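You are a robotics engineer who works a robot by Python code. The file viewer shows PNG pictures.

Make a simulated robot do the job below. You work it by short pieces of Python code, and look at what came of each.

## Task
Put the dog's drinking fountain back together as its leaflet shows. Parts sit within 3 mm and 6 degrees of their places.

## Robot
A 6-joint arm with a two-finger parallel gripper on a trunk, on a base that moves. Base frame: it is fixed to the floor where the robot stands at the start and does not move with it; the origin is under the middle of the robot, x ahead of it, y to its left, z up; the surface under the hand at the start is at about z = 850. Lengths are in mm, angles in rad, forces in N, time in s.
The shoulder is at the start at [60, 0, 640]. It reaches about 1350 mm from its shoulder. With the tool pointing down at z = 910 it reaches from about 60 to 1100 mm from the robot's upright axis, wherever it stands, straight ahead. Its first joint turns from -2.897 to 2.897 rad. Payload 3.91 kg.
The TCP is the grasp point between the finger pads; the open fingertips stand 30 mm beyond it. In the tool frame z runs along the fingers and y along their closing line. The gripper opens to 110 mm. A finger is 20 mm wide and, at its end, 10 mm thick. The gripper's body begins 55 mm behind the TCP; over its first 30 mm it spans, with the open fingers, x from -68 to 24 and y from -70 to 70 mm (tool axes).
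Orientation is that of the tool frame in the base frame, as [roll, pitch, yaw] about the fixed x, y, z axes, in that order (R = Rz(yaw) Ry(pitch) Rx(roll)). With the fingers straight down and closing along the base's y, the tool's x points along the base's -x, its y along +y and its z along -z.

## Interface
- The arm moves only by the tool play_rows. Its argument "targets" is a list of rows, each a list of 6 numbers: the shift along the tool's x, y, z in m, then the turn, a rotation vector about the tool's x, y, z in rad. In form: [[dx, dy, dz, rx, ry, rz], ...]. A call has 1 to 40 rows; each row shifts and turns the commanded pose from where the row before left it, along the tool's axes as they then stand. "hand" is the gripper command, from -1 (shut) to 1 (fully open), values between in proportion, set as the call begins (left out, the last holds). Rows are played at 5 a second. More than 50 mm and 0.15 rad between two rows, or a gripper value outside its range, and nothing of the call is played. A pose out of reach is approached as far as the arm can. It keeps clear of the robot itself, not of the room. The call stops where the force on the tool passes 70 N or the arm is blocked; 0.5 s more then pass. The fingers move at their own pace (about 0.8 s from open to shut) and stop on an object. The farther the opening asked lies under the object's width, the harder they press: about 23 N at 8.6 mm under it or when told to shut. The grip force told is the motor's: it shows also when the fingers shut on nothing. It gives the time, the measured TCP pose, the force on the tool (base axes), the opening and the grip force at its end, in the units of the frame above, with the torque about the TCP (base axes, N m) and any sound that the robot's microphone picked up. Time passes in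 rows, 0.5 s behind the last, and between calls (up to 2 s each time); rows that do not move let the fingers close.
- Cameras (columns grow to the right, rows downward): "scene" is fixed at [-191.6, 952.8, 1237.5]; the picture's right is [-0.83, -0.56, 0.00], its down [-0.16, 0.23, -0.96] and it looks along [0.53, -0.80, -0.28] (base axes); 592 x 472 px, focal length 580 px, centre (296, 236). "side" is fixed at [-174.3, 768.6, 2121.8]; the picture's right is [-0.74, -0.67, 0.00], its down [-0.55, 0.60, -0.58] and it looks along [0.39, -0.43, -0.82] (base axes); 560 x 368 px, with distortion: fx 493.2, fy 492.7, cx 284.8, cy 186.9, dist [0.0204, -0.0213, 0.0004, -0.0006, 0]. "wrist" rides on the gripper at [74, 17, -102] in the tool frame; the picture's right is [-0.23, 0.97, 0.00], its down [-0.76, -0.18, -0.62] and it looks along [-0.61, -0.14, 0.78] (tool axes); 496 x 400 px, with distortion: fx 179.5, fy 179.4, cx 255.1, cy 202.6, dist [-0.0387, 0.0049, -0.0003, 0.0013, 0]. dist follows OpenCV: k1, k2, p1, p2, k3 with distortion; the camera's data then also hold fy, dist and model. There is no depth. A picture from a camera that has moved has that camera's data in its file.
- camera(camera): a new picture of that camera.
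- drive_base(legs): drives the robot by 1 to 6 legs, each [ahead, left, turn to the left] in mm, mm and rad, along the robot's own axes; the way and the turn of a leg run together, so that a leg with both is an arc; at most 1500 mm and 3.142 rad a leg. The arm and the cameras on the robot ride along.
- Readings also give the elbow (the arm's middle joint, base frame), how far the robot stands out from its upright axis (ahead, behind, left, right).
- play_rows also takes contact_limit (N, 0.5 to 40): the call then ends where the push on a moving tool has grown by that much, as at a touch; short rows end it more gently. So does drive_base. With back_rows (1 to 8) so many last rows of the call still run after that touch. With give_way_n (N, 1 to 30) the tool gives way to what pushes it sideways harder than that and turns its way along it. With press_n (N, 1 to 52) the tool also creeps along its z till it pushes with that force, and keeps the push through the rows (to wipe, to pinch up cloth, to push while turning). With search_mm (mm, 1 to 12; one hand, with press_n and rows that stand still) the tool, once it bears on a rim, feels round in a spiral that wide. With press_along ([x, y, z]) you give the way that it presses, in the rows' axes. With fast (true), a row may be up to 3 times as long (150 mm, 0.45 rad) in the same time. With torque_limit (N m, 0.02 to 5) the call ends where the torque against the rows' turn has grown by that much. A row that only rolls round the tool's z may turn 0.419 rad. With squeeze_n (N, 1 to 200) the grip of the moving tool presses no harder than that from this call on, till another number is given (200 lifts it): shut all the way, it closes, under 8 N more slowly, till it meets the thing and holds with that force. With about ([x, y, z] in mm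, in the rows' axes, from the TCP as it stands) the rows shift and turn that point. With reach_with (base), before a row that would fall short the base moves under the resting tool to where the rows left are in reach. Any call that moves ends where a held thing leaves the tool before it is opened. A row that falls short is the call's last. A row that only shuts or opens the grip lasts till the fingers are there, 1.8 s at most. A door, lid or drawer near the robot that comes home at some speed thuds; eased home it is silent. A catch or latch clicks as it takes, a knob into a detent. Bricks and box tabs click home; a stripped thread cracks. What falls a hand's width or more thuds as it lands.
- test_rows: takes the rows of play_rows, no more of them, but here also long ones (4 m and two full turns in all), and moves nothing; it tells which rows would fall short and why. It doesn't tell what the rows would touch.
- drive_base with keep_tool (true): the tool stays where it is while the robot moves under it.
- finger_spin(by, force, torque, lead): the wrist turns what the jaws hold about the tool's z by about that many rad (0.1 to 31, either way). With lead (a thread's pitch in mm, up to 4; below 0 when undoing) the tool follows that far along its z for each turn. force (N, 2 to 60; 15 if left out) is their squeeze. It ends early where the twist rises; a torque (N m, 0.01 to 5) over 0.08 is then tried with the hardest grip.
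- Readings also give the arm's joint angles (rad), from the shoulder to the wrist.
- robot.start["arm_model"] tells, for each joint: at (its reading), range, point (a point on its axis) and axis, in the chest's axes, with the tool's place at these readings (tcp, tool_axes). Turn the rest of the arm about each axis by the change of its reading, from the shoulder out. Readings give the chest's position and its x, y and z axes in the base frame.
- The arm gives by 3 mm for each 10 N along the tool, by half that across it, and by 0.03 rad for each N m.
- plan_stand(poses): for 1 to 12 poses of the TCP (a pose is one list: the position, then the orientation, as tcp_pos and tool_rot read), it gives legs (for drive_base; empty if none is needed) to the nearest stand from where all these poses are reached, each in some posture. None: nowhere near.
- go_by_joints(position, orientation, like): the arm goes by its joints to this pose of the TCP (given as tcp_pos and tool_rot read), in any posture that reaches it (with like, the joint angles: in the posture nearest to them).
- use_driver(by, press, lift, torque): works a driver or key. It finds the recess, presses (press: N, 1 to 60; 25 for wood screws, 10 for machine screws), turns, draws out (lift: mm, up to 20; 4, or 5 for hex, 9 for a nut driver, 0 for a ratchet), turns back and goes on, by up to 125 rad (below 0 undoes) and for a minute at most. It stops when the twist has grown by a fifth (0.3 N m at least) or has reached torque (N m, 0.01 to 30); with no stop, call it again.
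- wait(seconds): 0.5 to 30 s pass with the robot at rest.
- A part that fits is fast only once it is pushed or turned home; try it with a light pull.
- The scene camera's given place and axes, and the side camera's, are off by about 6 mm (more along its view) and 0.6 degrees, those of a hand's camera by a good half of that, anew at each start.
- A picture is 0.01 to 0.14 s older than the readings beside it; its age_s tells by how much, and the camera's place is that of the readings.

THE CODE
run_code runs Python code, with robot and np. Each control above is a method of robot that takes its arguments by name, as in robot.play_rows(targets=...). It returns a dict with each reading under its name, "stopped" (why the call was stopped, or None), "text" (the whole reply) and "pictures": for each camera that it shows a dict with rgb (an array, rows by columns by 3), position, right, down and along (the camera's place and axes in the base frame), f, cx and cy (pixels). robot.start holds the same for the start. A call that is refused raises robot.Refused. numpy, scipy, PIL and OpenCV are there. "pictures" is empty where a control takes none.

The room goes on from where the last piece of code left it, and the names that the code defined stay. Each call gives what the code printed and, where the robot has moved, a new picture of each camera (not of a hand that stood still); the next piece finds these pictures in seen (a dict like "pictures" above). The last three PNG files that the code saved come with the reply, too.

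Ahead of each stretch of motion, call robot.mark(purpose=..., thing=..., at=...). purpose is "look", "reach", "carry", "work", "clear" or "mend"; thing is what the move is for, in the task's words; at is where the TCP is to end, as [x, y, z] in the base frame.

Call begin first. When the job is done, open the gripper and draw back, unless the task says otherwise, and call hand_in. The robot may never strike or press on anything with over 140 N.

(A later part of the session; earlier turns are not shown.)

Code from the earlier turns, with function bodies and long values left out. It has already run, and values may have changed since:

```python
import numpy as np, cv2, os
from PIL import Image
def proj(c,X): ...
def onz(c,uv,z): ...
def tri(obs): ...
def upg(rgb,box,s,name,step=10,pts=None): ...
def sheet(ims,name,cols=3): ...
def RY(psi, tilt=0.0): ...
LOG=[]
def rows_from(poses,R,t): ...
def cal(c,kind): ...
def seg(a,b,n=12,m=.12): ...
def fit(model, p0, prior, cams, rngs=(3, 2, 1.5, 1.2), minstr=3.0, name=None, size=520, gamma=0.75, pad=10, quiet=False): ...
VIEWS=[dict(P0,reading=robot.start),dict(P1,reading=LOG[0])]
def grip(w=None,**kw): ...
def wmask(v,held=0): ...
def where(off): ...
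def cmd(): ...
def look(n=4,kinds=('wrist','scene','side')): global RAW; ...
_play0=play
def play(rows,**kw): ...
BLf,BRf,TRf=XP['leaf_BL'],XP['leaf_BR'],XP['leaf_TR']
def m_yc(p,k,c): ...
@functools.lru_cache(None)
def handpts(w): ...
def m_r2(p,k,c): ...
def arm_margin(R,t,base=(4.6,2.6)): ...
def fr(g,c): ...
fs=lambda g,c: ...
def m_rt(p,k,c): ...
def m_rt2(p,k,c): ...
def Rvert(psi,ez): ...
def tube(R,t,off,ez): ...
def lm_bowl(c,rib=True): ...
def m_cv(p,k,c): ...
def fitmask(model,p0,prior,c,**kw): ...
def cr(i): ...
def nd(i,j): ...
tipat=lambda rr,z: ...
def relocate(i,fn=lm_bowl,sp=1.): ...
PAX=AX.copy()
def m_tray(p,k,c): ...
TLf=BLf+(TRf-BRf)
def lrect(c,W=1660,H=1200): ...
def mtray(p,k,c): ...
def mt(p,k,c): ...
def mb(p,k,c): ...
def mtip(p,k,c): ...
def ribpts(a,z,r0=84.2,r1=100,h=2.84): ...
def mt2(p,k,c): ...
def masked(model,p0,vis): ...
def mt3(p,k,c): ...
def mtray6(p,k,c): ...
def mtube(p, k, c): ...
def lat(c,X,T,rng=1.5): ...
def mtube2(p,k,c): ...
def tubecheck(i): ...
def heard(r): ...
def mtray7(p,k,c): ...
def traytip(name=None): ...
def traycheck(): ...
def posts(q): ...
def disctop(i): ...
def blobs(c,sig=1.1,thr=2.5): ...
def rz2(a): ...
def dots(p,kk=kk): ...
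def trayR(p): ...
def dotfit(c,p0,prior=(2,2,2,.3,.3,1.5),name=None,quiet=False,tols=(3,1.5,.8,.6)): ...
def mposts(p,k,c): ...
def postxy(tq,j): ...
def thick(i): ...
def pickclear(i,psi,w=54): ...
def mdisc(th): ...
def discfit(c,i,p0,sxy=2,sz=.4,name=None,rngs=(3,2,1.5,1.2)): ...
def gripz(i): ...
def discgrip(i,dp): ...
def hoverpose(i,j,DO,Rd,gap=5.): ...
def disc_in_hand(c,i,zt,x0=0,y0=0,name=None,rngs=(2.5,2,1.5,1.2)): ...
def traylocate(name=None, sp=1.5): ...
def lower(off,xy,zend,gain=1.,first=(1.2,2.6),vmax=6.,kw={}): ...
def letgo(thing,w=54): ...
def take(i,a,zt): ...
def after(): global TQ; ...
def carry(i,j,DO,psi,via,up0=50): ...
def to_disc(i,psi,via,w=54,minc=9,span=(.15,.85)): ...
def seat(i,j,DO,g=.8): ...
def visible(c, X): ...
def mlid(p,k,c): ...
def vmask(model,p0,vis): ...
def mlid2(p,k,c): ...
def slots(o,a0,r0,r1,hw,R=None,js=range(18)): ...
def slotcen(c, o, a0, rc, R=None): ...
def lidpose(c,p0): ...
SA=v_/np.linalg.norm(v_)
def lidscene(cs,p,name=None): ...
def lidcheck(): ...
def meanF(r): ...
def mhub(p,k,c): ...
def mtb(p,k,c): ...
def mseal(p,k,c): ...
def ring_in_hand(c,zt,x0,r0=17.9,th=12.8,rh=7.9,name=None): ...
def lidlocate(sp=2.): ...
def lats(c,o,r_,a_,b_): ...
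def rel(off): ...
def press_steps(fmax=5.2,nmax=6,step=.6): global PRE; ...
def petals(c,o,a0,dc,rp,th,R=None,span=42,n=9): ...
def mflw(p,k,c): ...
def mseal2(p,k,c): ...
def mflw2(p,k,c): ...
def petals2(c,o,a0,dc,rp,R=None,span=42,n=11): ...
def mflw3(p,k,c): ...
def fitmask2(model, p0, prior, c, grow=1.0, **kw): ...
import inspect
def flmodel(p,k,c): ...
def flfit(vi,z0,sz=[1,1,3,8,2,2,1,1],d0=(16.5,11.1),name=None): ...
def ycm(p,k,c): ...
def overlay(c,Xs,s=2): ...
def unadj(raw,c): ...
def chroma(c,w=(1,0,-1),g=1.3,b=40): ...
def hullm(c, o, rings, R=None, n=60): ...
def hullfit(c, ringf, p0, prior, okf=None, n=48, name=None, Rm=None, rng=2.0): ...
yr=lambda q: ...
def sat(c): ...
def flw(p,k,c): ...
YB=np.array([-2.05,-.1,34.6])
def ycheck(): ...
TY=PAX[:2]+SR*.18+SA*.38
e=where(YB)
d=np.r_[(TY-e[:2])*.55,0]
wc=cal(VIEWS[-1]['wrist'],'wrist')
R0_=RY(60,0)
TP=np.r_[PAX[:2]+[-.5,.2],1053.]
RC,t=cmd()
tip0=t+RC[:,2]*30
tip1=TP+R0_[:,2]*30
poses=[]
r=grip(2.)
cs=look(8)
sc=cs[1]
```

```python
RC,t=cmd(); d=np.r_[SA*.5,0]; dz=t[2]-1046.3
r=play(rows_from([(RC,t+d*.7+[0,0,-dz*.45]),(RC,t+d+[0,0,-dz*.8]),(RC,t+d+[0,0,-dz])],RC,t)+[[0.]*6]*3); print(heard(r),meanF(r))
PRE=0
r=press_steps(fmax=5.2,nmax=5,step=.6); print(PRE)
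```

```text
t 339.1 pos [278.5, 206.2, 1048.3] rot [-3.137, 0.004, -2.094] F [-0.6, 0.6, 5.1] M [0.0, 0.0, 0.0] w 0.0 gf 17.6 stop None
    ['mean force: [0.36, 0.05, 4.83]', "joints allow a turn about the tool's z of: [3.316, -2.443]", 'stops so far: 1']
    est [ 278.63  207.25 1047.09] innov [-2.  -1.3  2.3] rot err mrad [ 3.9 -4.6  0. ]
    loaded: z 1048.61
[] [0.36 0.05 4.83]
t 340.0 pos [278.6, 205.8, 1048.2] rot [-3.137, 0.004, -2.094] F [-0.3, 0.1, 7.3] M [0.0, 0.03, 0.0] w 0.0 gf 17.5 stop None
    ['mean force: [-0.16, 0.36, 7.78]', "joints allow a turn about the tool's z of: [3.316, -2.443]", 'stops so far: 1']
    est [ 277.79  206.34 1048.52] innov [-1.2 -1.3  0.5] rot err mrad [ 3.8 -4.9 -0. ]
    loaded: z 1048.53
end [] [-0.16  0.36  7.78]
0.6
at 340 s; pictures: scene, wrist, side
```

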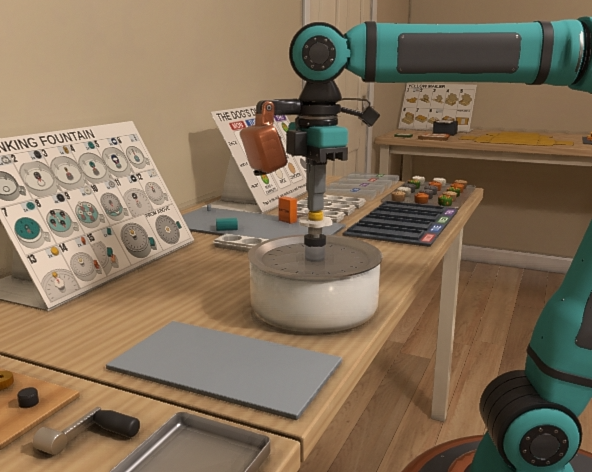

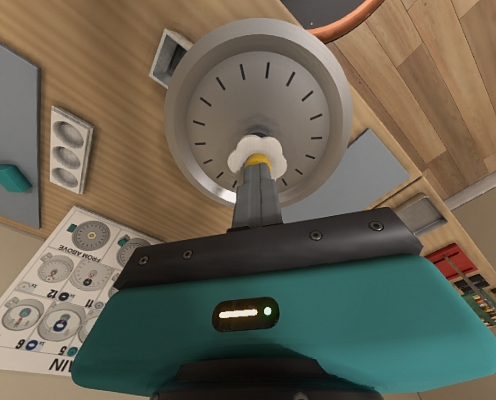

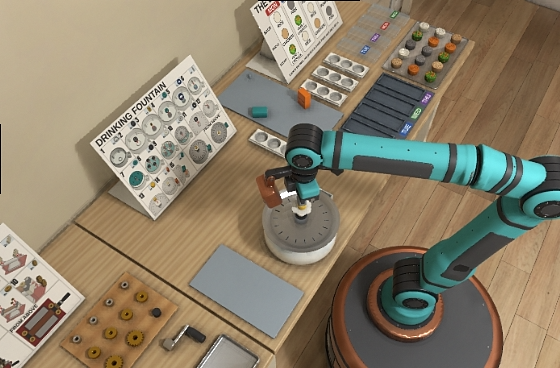

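```python
cs=look(8); lidlocate()
sc=cs[1]; a=upg(sc['rgb'],(292,188,336,232),15,None,step=5); wc=cal(VIEWS[-1]['wrist'],'wrist'); b=upg(wc['rgb'],(222,120,296,194),9,None)
Image.fromarray(np.hstack([a[:660],b[:660]])).save('a.png')
print(TLf,TRf,BLf)
cen=np.array(TLf)+(np.array(TRf)-TLf)*.25+(np.array(BLf)-TLf)*.83
res=[]
for i,v in enumerate(VIEWS):
    if 'wrist' not in v: continue
    c=cal(v['wrist'],'wrist'); d=cen-c['position']
    if (d@c['along'])/np.linalg.norm(d)<.45: continue
    u=proj(c,cen[None])[0]
    if 5<u[0]<491 and 5<u[1]<395 and wmask(v)[int(u[1]),int(u[0])]>0: res.append((round(np.linalg.norm(d)),i))
res.sort(); print(res[:12])
```

```text
view 166 tool [ 277.79  206.34 1048.53] yaw 60.0 z-axis [ 0.0057  0.0022 -1.    ]
on lid [ 279.04  207.04 1048.29] shift [ 1.26  0.7  -0.24] rot [ 0.4  0.3 -2.6] n 12 med 0.043
[ 777.45570097  485.73894613 1112.24275339] [ 848.2701429    72.50928406 1112.8128384 ] [631.3799194  462.81906723 854.14653159]
[(234, 54), (379, 85), (379, 86), (461, 82), (462, 128), (462, 129), (469, 127), (471, 81), (473, 52), (473, 53), (475, 48), (475, 51)]
at 340 s; pictures: a.png
```

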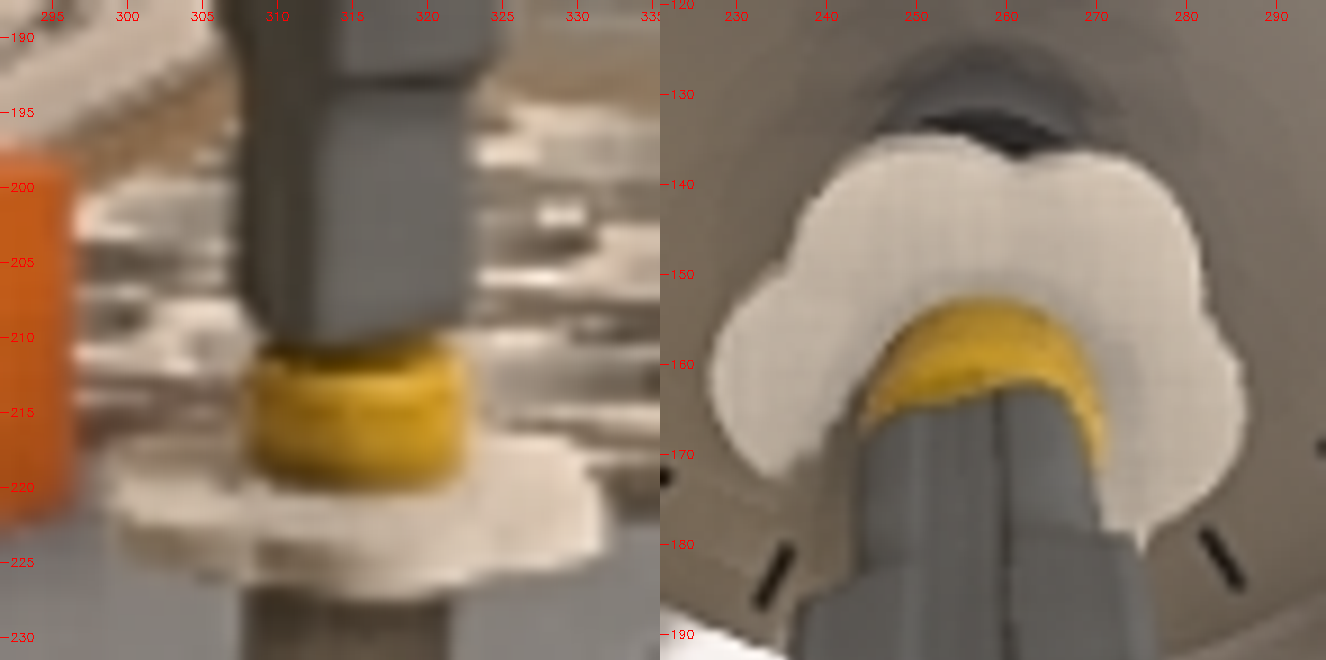

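```python
A=lrect(cal(VIEWS[54]['wrist'],'wrist'))
B=np.mean([lrect(cal(VIEWS[i]['scene'],'scene')).astype(float) for i in range(150,167)],0).astype(np.uint8)
Image.fromarray(A).save('a.png'); Image.fromarray(B).save('b.png')
```

```text
at 340 s; pictures: a.png, b.png
```

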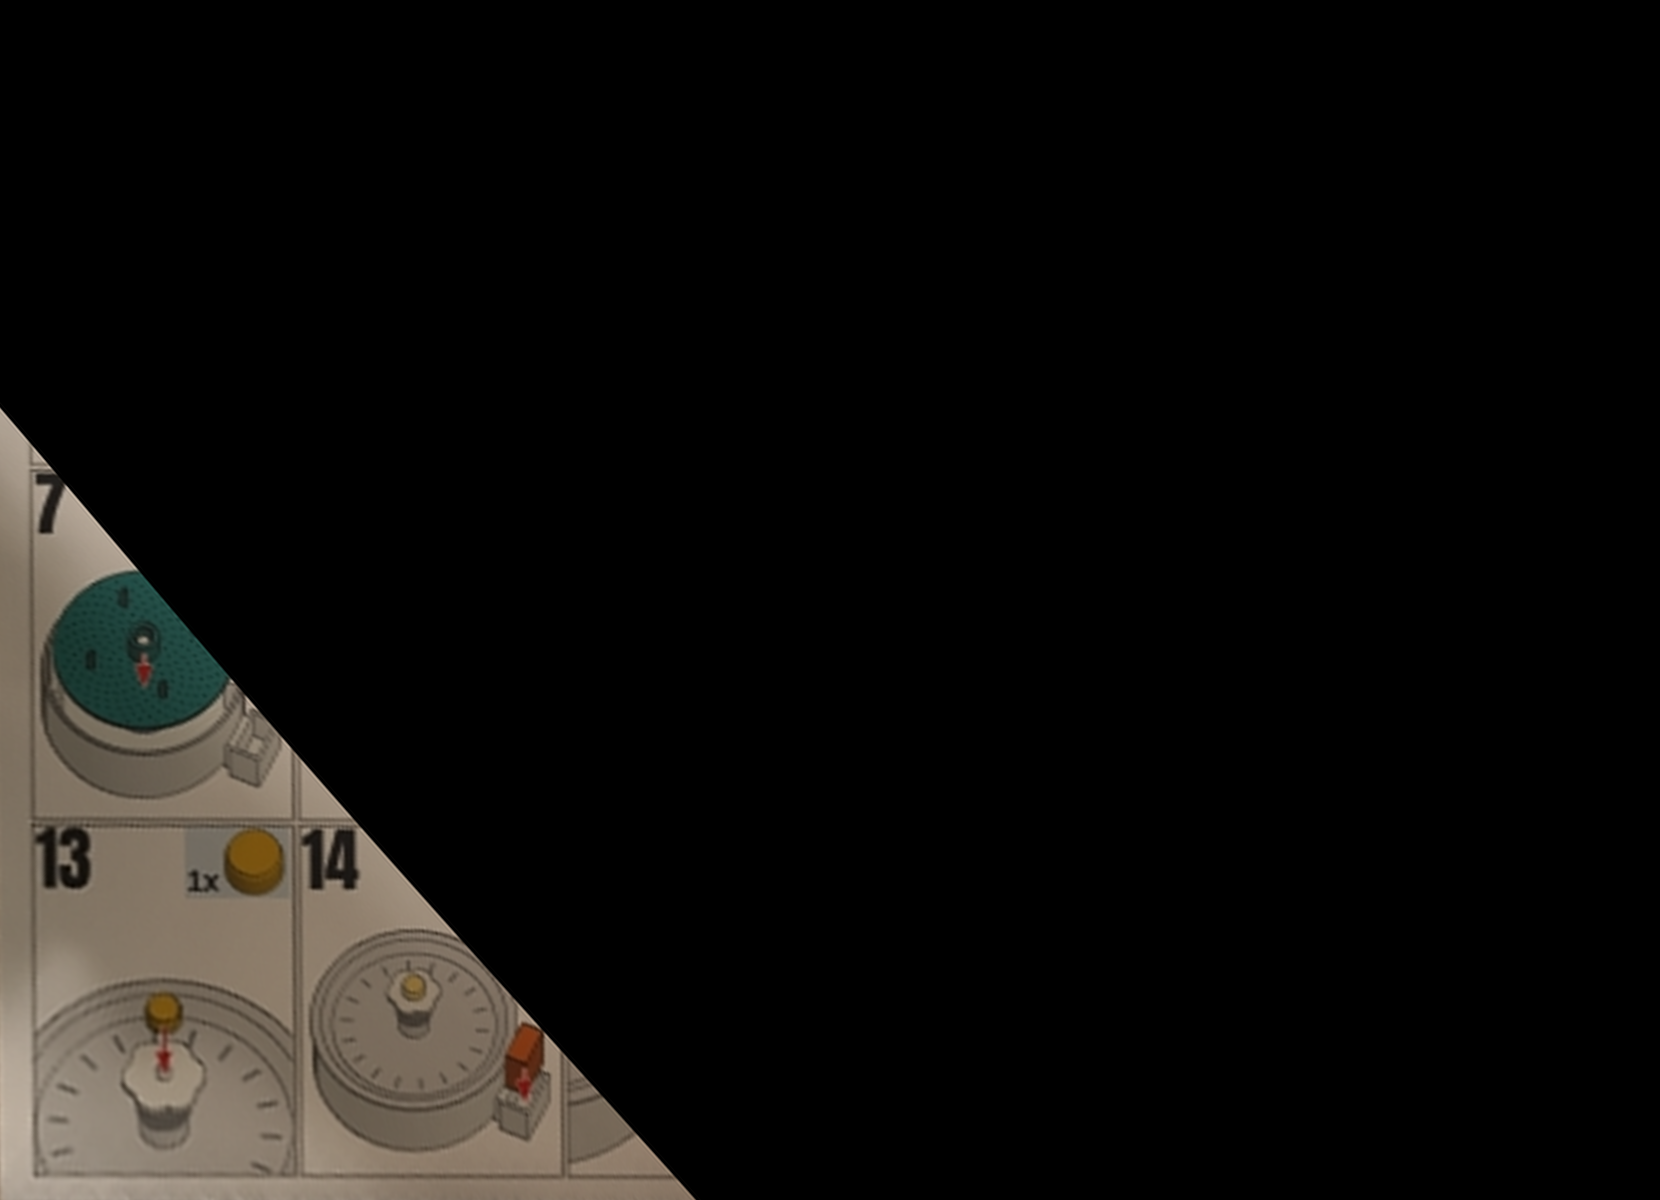

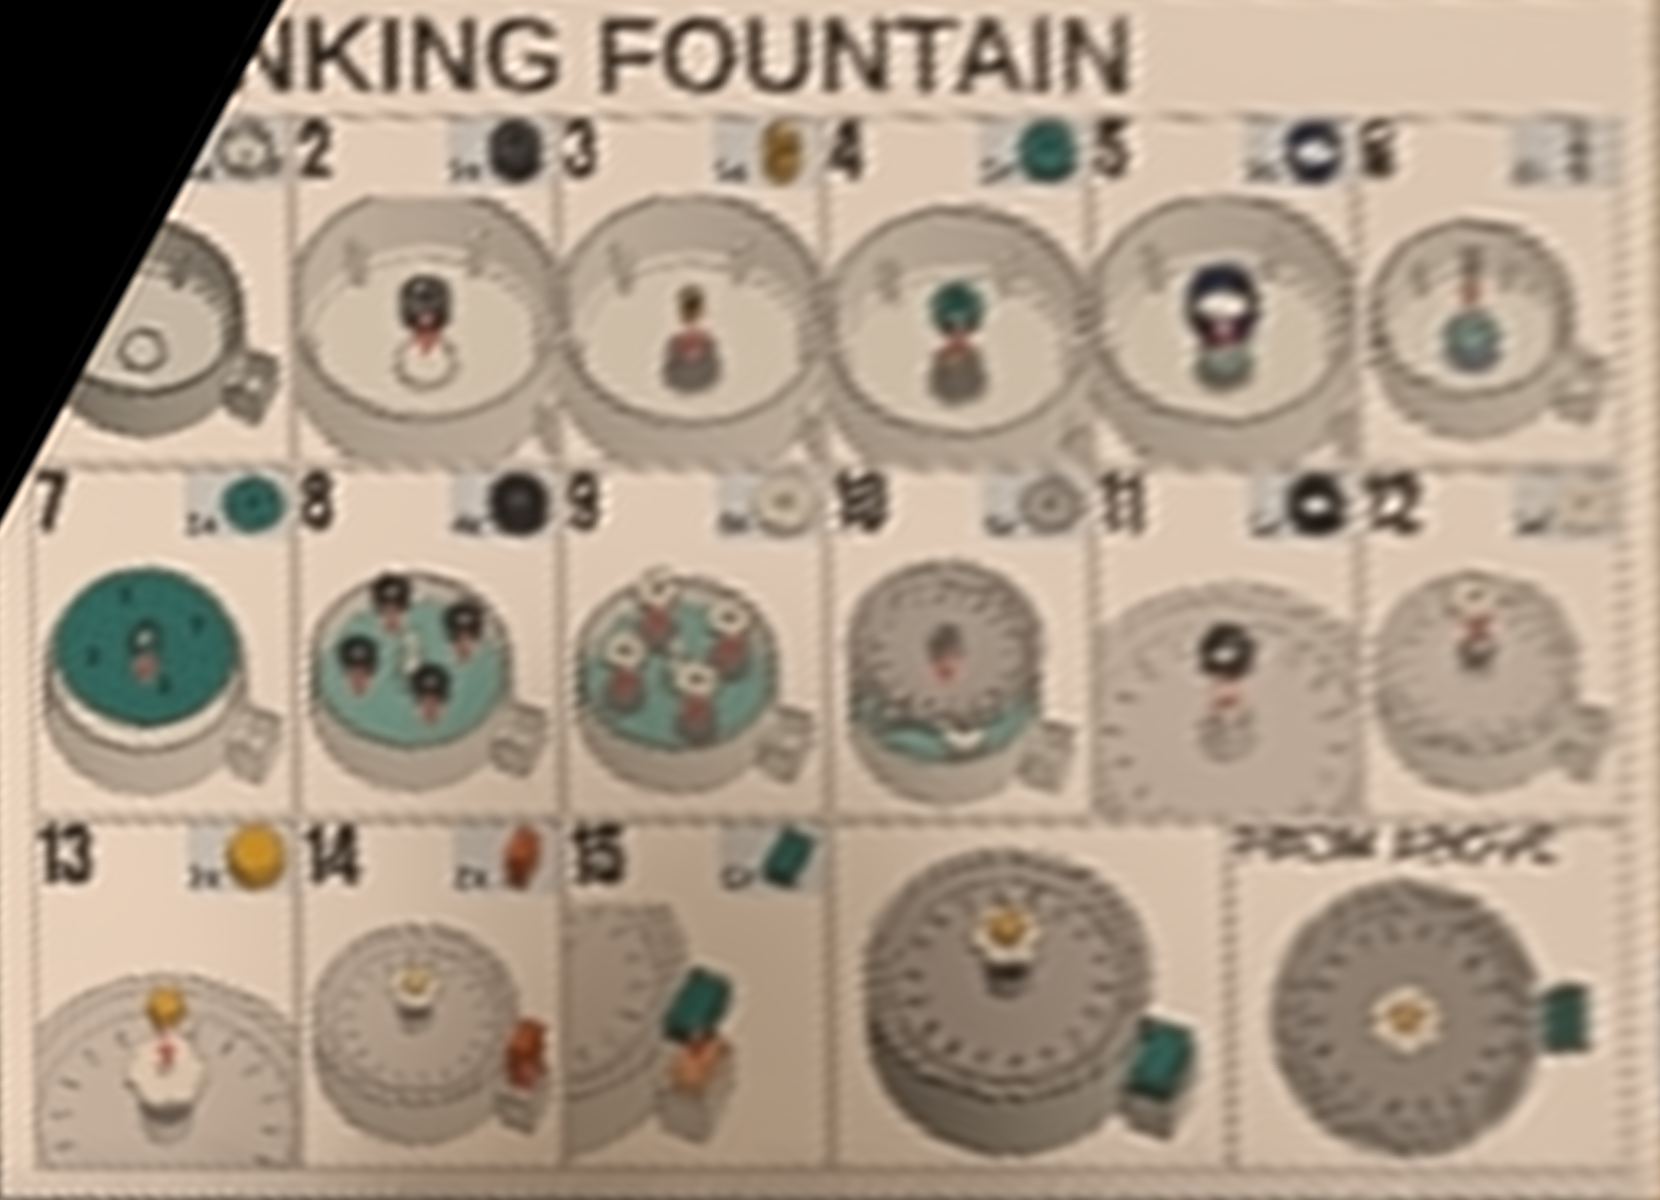

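```python
print(type(LOG),len(LOG),type(LOG[-1]))
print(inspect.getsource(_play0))
def rd(x): return x if isinstance(x,dict) else [y for y in x if isinstance(y,dict) and 'text' in y][0]
try:
    for j,x in enumerate(LOG):
        r_0=rd(x); h=heard(r_0); F=meanF(r_0)
        if h or abs(F[2])>4: print(j,r_0['time'],r_0['tcp_pos'],np.round(F,1),r_0['gripper_width'],h,r_0['stopped'])
except Exception as ex: print(ex, LOG[-1])
```

```text
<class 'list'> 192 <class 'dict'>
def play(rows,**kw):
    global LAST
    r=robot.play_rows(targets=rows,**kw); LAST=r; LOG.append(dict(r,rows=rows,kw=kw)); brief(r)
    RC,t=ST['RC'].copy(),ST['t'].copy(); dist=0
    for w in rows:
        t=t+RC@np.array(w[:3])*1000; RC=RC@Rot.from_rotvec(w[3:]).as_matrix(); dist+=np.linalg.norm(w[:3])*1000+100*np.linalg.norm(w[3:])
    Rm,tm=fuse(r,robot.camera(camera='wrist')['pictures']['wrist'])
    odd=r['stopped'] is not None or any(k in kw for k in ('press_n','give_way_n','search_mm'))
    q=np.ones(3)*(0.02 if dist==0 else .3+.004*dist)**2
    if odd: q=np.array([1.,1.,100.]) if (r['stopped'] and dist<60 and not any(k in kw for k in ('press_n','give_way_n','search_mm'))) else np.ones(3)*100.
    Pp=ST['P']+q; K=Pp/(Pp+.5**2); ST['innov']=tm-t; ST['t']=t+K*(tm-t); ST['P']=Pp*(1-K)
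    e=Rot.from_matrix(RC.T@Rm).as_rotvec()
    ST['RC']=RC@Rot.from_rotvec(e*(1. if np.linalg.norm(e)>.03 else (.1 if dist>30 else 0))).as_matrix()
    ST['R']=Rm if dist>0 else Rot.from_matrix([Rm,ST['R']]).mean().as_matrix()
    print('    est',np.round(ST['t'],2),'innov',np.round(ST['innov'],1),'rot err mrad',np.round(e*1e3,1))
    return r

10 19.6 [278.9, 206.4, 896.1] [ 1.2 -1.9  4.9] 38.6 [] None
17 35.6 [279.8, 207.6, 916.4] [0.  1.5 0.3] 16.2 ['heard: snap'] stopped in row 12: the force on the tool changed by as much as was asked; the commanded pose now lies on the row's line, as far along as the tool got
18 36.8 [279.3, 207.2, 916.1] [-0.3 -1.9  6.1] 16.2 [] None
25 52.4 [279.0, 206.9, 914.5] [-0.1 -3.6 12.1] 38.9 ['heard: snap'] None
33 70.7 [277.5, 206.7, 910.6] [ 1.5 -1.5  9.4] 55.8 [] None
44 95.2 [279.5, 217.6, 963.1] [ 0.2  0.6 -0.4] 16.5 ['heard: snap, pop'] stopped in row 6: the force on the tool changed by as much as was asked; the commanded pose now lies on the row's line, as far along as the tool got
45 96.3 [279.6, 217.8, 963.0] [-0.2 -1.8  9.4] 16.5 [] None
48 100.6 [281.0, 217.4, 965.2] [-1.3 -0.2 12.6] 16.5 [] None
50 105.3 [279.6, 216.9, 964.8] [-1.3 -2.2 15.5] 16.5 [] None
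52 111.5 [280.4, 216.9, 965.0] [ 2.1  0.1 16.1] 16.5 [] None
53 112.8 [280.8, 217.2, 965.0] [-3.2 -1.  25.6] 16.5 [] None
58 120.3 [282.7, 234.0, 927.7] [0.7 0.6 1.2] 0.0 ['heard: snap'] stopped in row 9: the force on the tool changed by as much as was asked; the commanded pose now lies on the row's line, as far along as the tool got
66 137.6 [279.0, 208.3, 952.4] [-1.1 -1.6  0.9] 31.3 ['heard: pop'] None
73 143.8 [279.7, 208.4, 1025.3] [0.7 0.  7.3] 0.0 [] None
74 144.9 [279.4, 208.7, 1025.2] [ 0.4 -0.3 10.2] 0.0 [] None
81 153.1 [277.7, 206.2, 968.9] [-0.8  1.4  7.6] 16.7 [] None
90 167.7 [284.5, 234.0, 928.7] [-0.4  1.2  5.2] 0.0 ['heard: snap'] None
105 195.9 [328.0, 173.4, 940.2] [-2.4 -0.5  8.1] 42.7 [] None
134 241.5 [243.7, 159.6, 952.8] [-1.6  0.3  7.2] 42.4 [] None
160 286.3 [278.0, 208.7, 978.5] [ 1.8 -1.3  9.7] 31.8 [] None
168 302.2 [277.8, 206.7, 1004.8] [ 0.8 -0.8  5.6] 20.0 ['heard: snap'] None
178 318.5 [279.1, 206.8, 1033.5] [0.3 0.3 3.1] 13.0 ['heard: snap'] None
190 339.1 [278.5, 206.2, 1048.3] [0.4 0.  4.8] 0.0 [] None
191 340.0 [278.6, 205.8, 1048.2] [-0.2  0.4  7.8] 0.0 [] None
at 340 s; pictures: none, as the robot has not moved
```

```python
UR=np.array([np.cos(np.radians(-80.65)),np.sin(np.radians(-80.65)),0]); UT=np.array([np.cos(np.radians(9.35)),np.sin(np.radians(9.35)),0])
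PK=np.r_[PAX[:2],890]+UR*122
res=[]
for i,v in enumerate(VIEWS):
    if 'wrist' not in v: continue
    c=cal(v['wrist'],'wrist'); d=PK-c['position']
    if (d@c['along'])/np.linalg.norm(d)<.5: continue
    u=proj(c,PK[None])[0]
    if 25<u[0]<471 and 25<u[1]<375 and wmask(v)[int(u[1]),int(u[0])]>0: res.append((i,round(np.linalg.norm(d)),round(-d@UR),round(-d@UT),round(-d[2])))
print(res)
```

```text
[(4, 243, -112, -77, 201), (5, 186, -116, -76, 124), (6, 186, -118, -78, 121), (7, 183, -112, -88, 115), (8, 182, -115, -86, 111), (9, 181, -112, -89, 111), (10, 178, -113, -87, 106), (11, 178, -113, -87, 106), (14, 213, -116, -78, 160), (15, 206, -116, -77, 151), (16, 192, -116, -76, 133), (17, 192, -116, -77, 132), (18, 192, -116, -77, 131), (21, 211, -115, -76, 160), (22, 197, -116, -76, 139), (23, 189, -117, -76, 128), (24, 191, -117, -76, 131), (27, 225, -112, -88, 174), (28, 215, -113, -88, 160), (29, 187, -113, -88, 120), (30, 186, -113, -88, 119), (36, 269, -136, -11, 232), (37, 257, -134, -11, 219), (38, 248, -134, -12, 209), (39, 245, -134, -12, 205), (40, 246, -135, -12, 205), (41, 245, -134, -12, 205), (42, 247, -134, -12, 207), (43, 246, -135, -12, 205), (44, 252, -135, -11, 213), (45, 246, -135, -12, 205), (46, 271, -135, -11, 235), (47, 245, -134, -12, 205), (48, 246, -135, -11, 205), (49, 246, -134, -12, 206), (56, 274, -55, -39, 266), (57, 240, -57, -40, 230), (63, 257, -54, -40, 248), (68, 274, -57, -39, 266), (73, 275, -59, -42, 266), (74, 239, -56, -39, 229), (75, 238, -57, -40, 228), (76, 217, -57, -40, 205), (81, 232, -135, -14, 188), (82, 215, -135, -12, 167), (83, 207, -135, -12, 156), (84, 207, -135, -11, 157), (100, 207, -76, 39, 188), (101, 203, -74, 39, 185), (102, 202, -75, 37, 184), (103, 180, -74, 37, 159), (104, 179, -75, 37, 159), (107, 205,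 -74, 38, 187), (108, 202, -75, 37, 184), (109, 200, -74, 37, 183), (110, 190, -74, 37, 171), (111, 188, -74, 36, 169), (112, 188, -74, 36, 169), (127, 232, -136, -12, 187), (128, 218, -137, -12, 169), (129, 218, -137, -12, 169), (132, 293, -103, -76, 264), (133, 261, -105, -77, 226), (134, 247, -104, -76, 210), (135, 242, -105, -77, 205), (136, 234, -105, -77, 195), (137, 234, -105, -77, 194), (138, 234, -105, -78, 194), (150, 286, -71, -57, 271), (151, 282, -70, -57, 267), (152, 270, -70, -57, 254), (153, 270, -70, -57, 254), (154, 264, -70, -57, 248), (155, 288, -70, -58, 274), (159, 302, -101, -35, 283), (160, 299, -99, -37, 280), (161, 298, -100, -37, 278), (162, 291, -100, -39, 271), (163, 291, -99, -39, 271), (164, 286, -74, -60, 270), (165, 286, -74, -60, 269), (166, 280, -73, -61, 264)]
at 340 s; pictures: none, as the robot has not moved
```

```python
def crop(c,P,half=45,size=400,gam=.8,pts=None):
    u=proj(c,np.array(P,float)[None])[0]; h=int(round(half*c['f']/np.linalg.norm(P-c['position'])*1.25)); b=(int(u[0]-h),int(u[1]-h),int(u[0]+h),int(u[1]+h))
    return upg((255*(c['rgb']/255.)**gam).astype(np.uint8),b,size/(2*h),None,pts=None if pts is None else proj(c,pts))
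sel=[4,11,56,76,83,100,104,112,138,159,163,166]
sheet([crop(cal(VIEWS[i]['wrist'],'wrist'),PK) for i in sel],'a.png',4)
sheet([crop(cal(VIEWS[156]['side'],'side'),PK,60,600),crop(cal(VIEWS[4]['side'],'side'),PK,60,600)],'b.png',2)
```

```text
at 340 s; pictures: a.png, b.png
```

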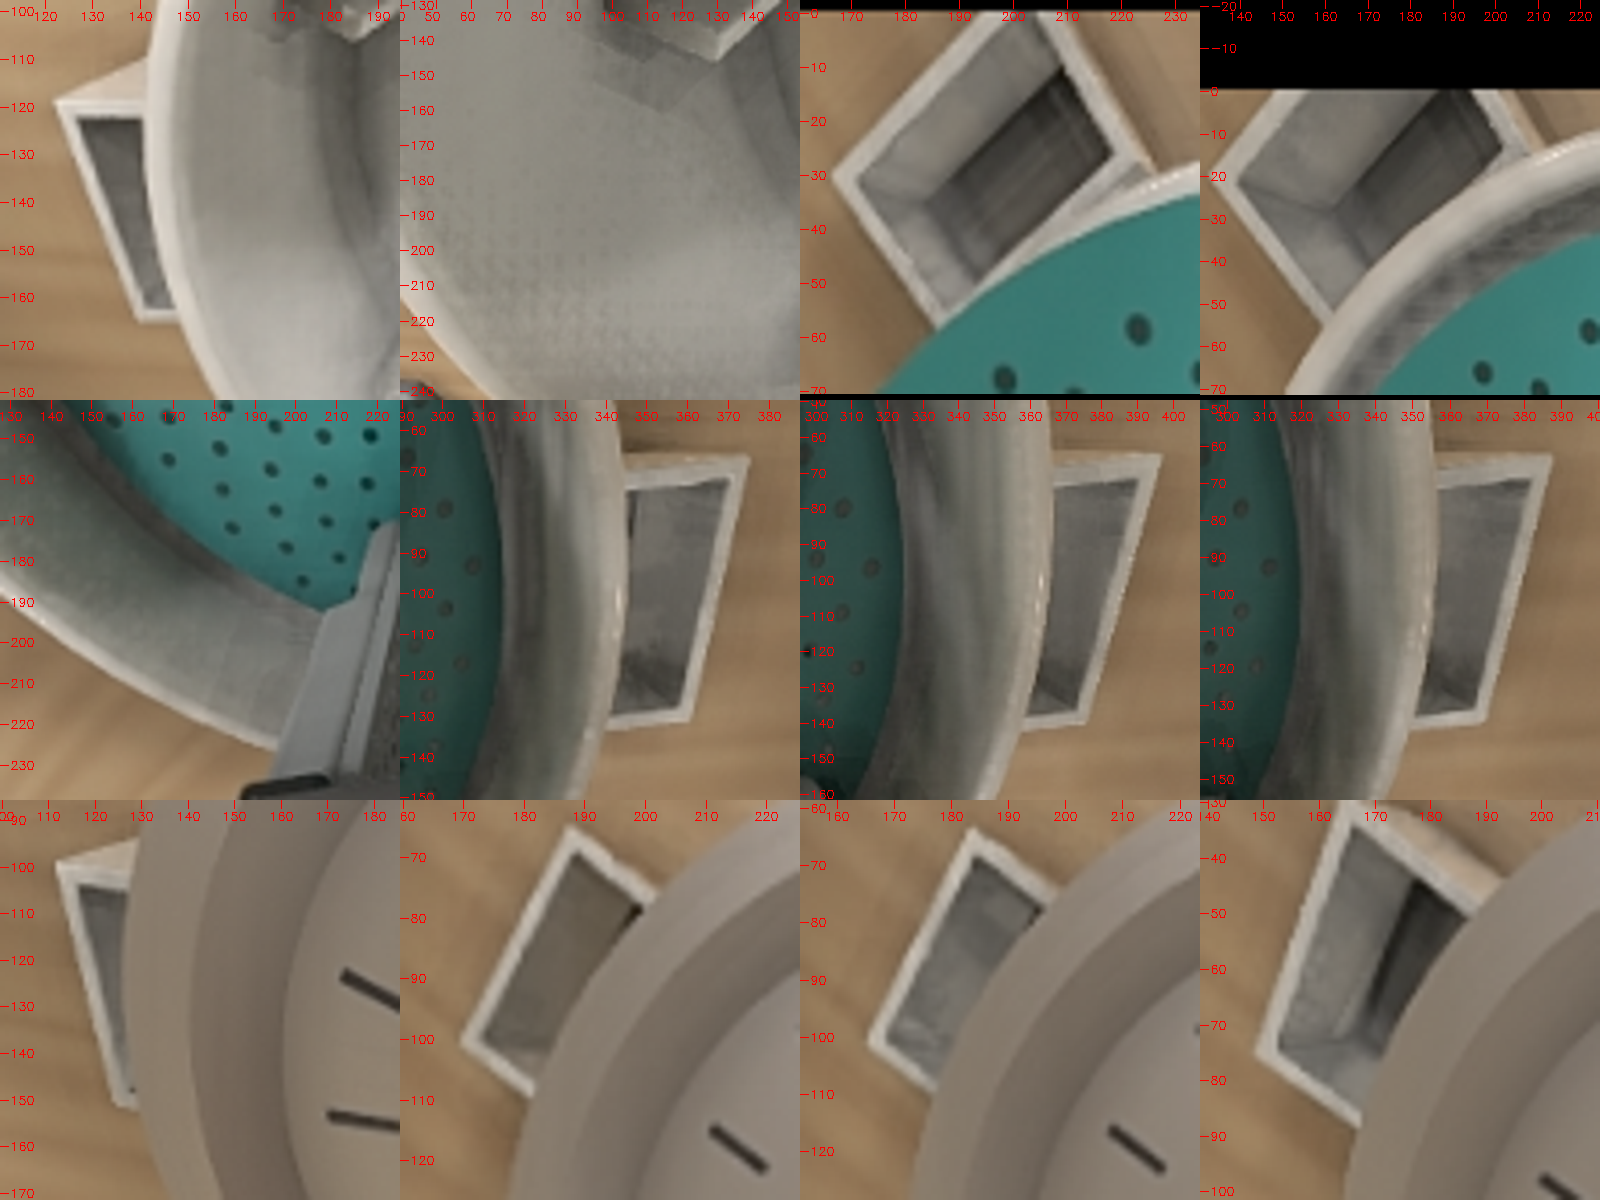

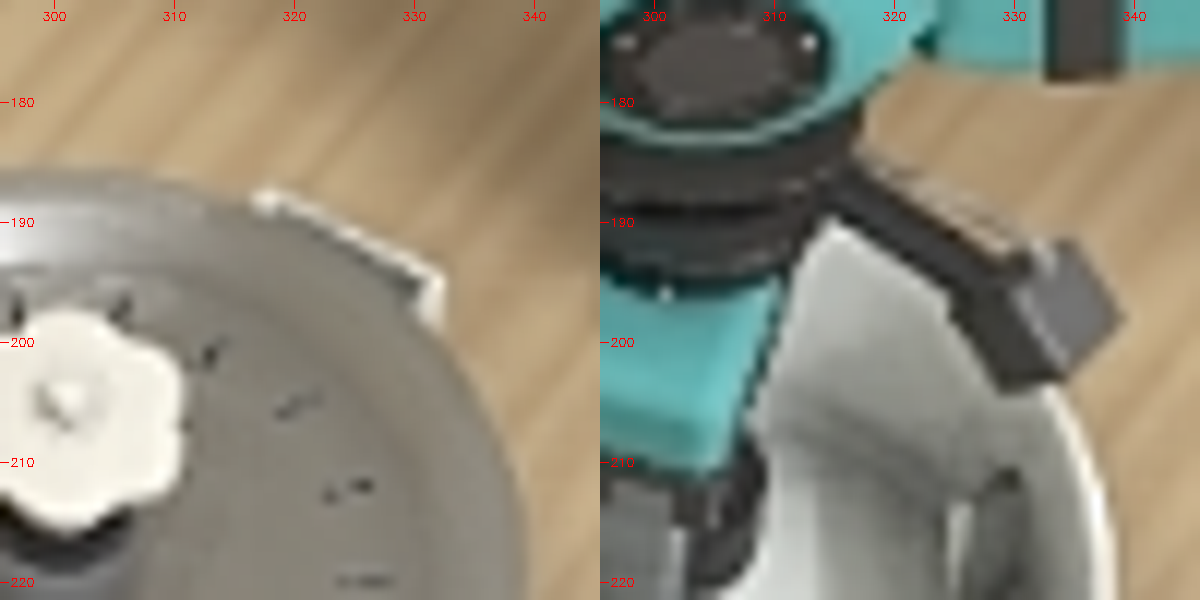

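```python
W_=lambda i:cal(VIEWS[i]['wrist'],'wrist')
def loc(P): d=np.array(P)-np.r_[PAX[:2],0]; return np.round([d@UR,d@UT,d[2]],2)
A=tri([(W_(166),(148,75.5)),(W_(159),(169.2,100.5)),(W_(100),(360.5,129)),(W_(4),(139.5,165)),(W_(56),(166,30))]); print(A)
B=tri([(W_(166),(164.5,30)),(W_(159),(187.3,64.3)),(W_(100),(375,65.5)),(W_(4),(121.5,118.5))]); print(B)
```

```text
(array([303.23482514,  93.23384563, 955.74771821]), [array([6.3, 1.9]), array([ 4.2, -6.2]), array([ 10.6, -15.4]), array([-11.2,   9. ]), array([12.6,  6.7])])
(array([303.82407169,  26.24148073, 819.06544197]), [array([-10.3,  -0.7]), array([-7.5,  8.4]), array([-8. , 25.9]), array([10.6, -0.1])])
at 340 s; pictures: none, as the robot has not moved
```

```python
A=tri([(W_(166),(148,75.5)),(W_(159),(169.2,100.5)),(W_(100),(375,65.5)),(W_(4),(139.5,165)),(W_(56),(166,30))]); print(A,loc(A[0]))
B=tri([(W_(166),(164.5,30)),(W_(159),(187.3,64.3)),(W_(100),(360.5,129)),(W_(4),(121.5,118.5))]); print(B,loc(B[0]))
zt=(A[0][2]+B[0][2])/2
for i,uv in ((56,(171,30)),(56,(219,26)),(76,(202,14)),(76,(138,22)),(166,(152,73)),(166,(166,35)),(56,(226,26))): print(i,uv,loc(onz(W_(i),uv,zt)[0]))
```

```text
(array([328.19087843,  70.96807282, 898.94883408]), [array([ 0.3, -0.2]), array([0.1, 0.2]), array([-0.3,  1. ]), array([ 0. , -0.3]), array([-1.3,  0.3])]) [142.64  25.89 898.95]
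(array([277.81078828,  62.08225779, 897.55967015]), [array([-0.5, -1.6]), array([-0.2,  0.7]), array([-0.1,  0.6]), array([1. , 0.6])]) [143.22 -25.26 897.56]
56 (171, 30) [139.24  20.28 898.25]
56 (219, 26) [113.41 -24.38 898.25]
76 (202, 14) [114.04 -22.11 898.25]
76 (138, 22) [139.61  23.65 898.25]
166 (152, 73) [140.02  21.23 898.25]
166 (166, 35) [139.25 -21.49 898.25]
56 (226, 26) [109.39 -30.53 898.25]
at 340 s; pictures: none, as the robot has not moved
```

```python
def pframe(az): a=np.radians(az); return np.array([np.cos(a),np.sin(a),0]),np.array([-np.sin(a),np.cos(a),0])
def lidvis(c,X,r=110.,z=945.):
    s=(z-X[:,2])/(c['position'][2]-X[:,2]); Q=X+(c['position']-X)*s[:,None]; return np.linalg.norm(Q[:,:2]-PAX[:2],axis=1)>r+1.5
def pocket_edges(p,c):
    az,z,ro,hl,wl,t0=p[:6]; ur,ut=pframe(az); O=np.r_[PAX[:2],z]+ut*t0; P=lambda r_,t_:O+ur*r_+ut*t_
    E=[seg(P(ro,-hl),P(ro,hl),16),seg(P(ro-wl,-hl+wl),P(ro-wl,hl-wl),16)]
    ct=(c['position']-O)@ut
    for s in (1,-1):
        E.append(seg(P(ro-wl,s*(hl-wl)),P(114,s*(hl-wl)),10))
        if s*ct<hl: E.append(seg(P(ro,s*hl),P(114,s*hl),10))
    return E
def pocket_model(p0):
    def m(p,k,c):
        out=[]
        for (X,T),(X0,_) in zip(pocket_edges(p,c),pocket_edges(np.array(p0,float),c)):
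            u=proj(c,X0); ok=lidvis(c,X0)&(u[:,1]>3); 
            if ok.any(): out.append((X[ok],T[ok]))
        return out
    return m
pp0=[-80.65,898.3,143,25.6,3.2,0]
ids=[150,152,155,159,161,163,164,166,138,133]
pP=fit(pocket_model(pp0),pp0,[2,2,2,2,1,1],[W_(i) for i in ids],rngs=(1.5,1.2,1.),name='a.png',size=400)
ids=[4,56,57,63,74,100,104,107,112]
pP2=fit(pocket_model(pp0),pp0,[2,2,2,2,1,1],[W_(i) for i in ids],rngs=(1.5,1.2,1.),name='b.png',size=400)
```

```text
fit [-80.84, 898.16, 142.95, 26.04, 3.31, 0.55] sd [0.11, 0.26, 0.11, 0.05, 0.04, 0.26] n 431 med 0.09
fit [-80.9, 899.47, 142.42, 25.92, 3.32, 0.31] sd [0.15, 0.18, 0.1, 0.08, 0.06, 0.34] n 285 med 0.24
at 340 s; pictures: a.png, b.png
```

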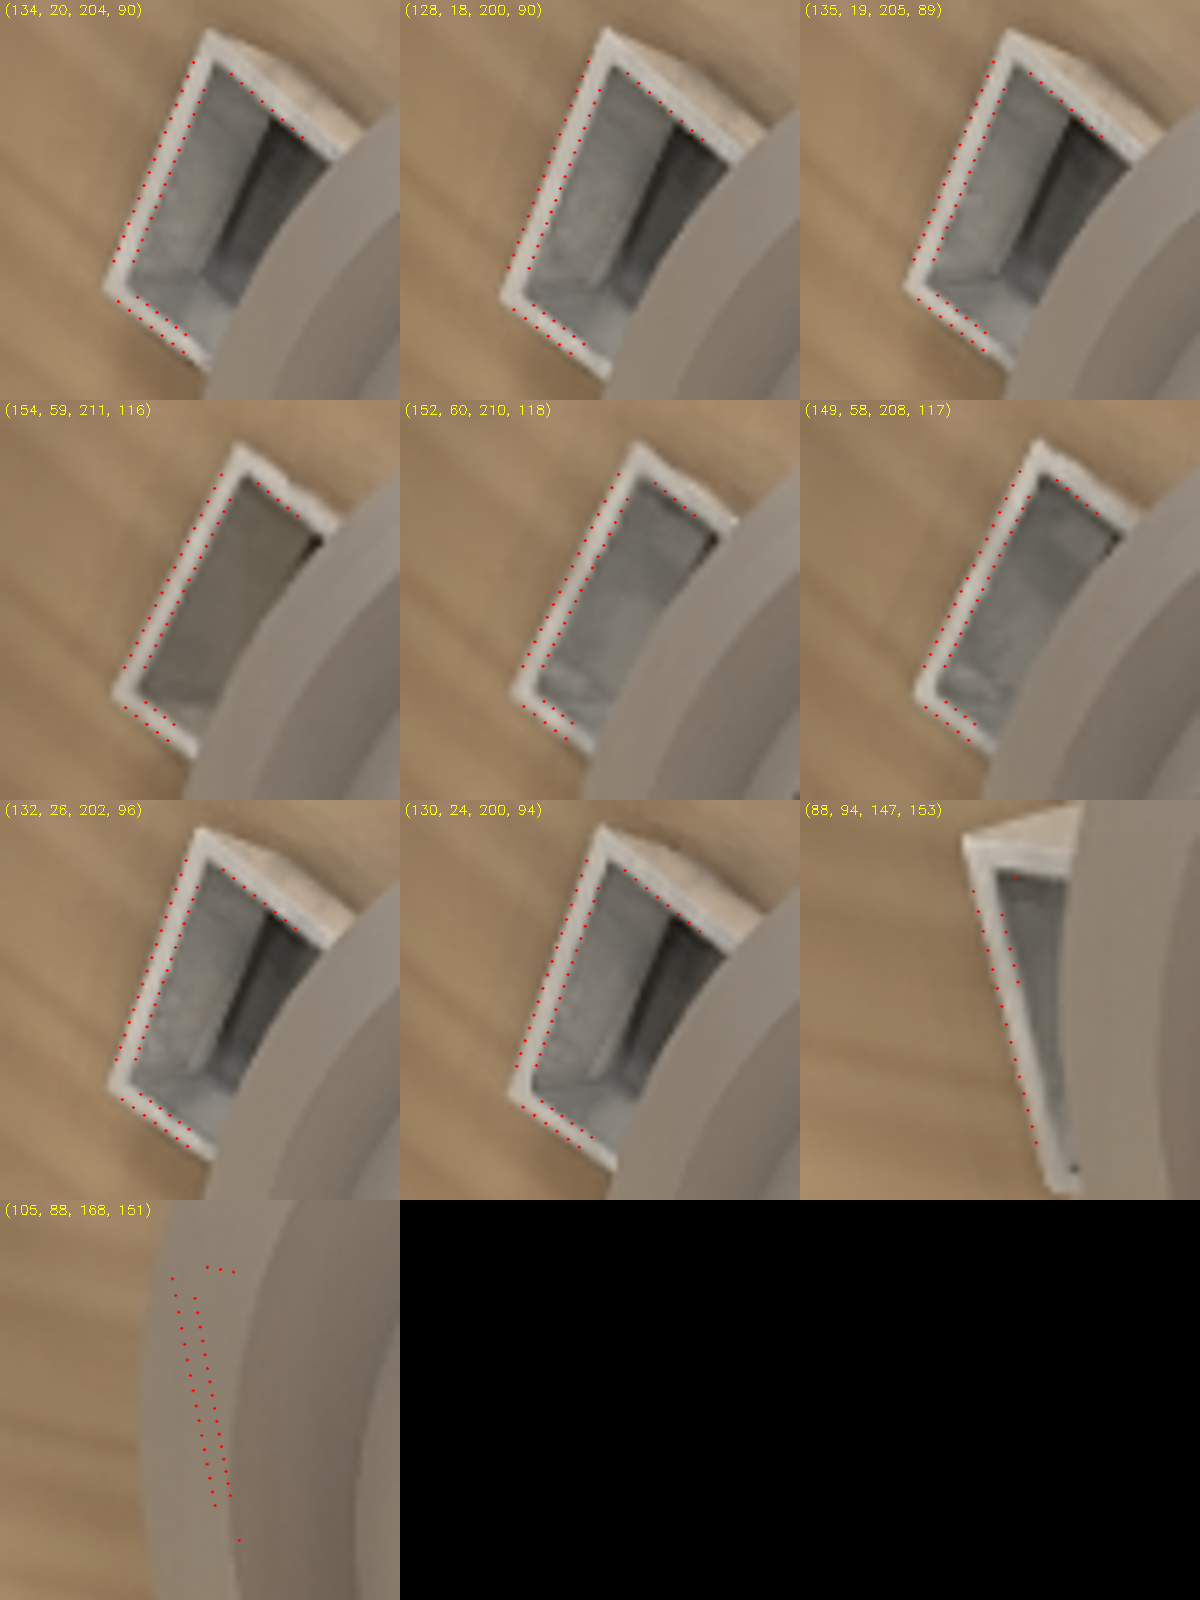

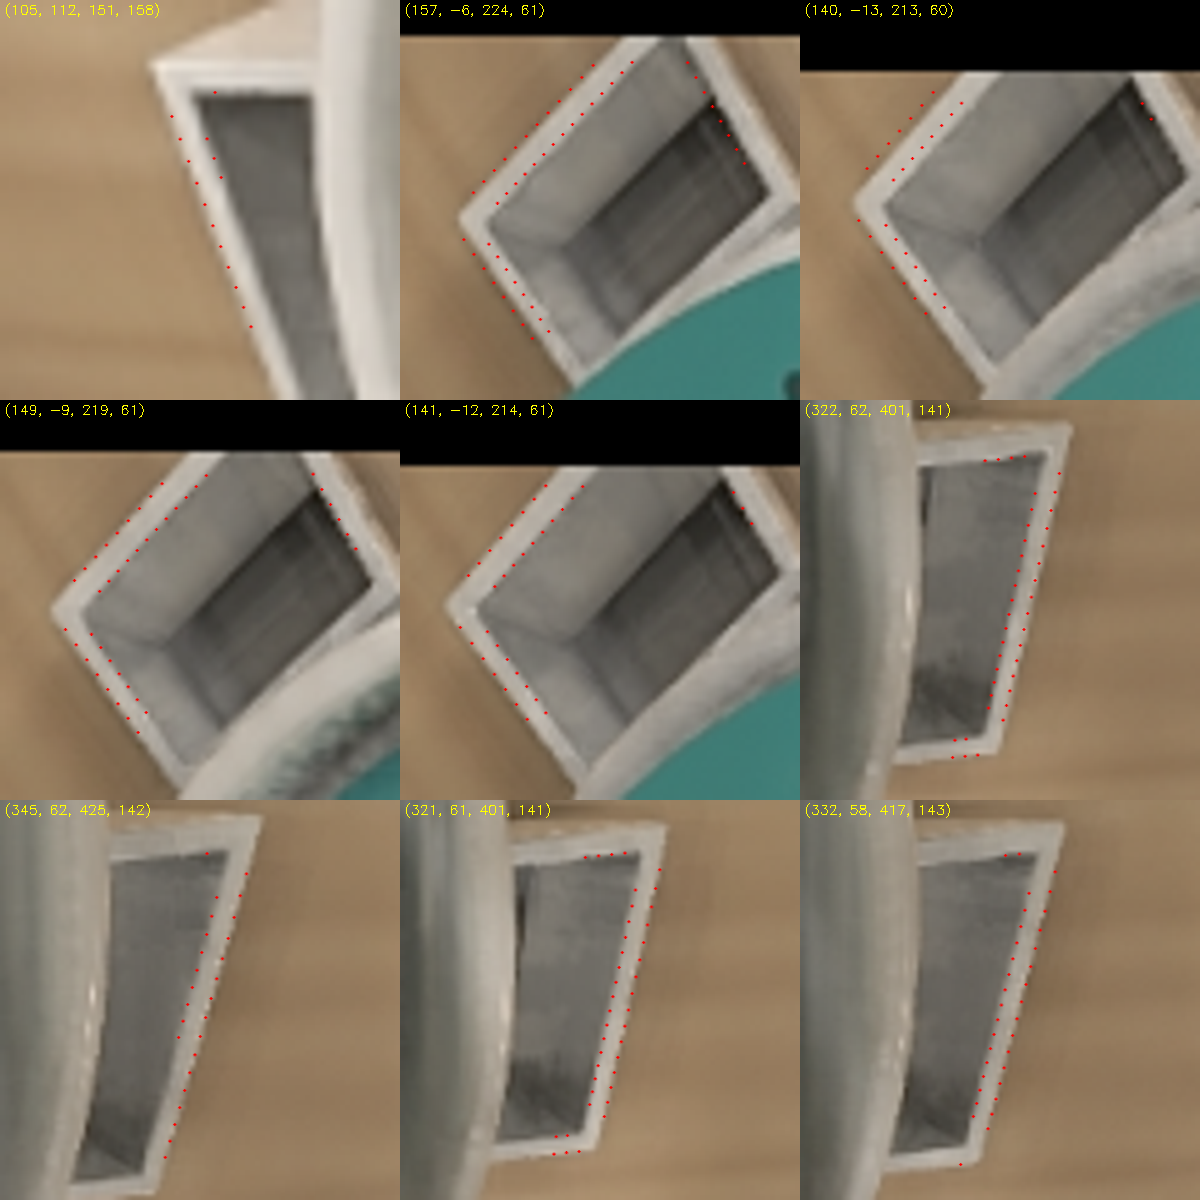

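```python
BT=np.array([613.,-193,890]); TC=np.array([694.,-56,868])
def bestviews(P,n=12):
    res=[]
    for i,v in enumerate(VIEWS):
        if 'wrist' not in v: continue
        c=cal(v['wrist'],'wrist'); d=P-c['position']
        if (d@c['along'])/np.linalg.norm(d)<.5: continue
        u=proj(c,P[None])[0]
        if 20<u[0]<476 and 20<u[1]<380 and wmask(v)[int(u[1]),int(u[0])]>0: res.append((round(np.linalg.norm(d)),i))
    res.sort(); return res[:n]
bb=bestviews(BT); tt_=bestviews(TC); print(bb,tt_)
sheet([crop(W_(i),BT,42,500) for d,i in bb[:9]],'a.png',3)
sheet([crop(W_(i),TC,36,500) for d,i in tt_[:9]],'b.png',3)
```

```text
[(131, 3), (152, 139), (153, 140), (155, 20), (155, 148), (155, 149), (159, 2), (167, 147), (174, 1), (182, 19), (263, 33), (314, 31)] [(139, 26), (172, 25), (223, 157), (223, 158), (235, 156), (238, 1), (262, 148), (262, 149), (270, 147), (358, 130), (358, 131), (476, 0)]
at 340 s; pictures: a.png, b.png
```

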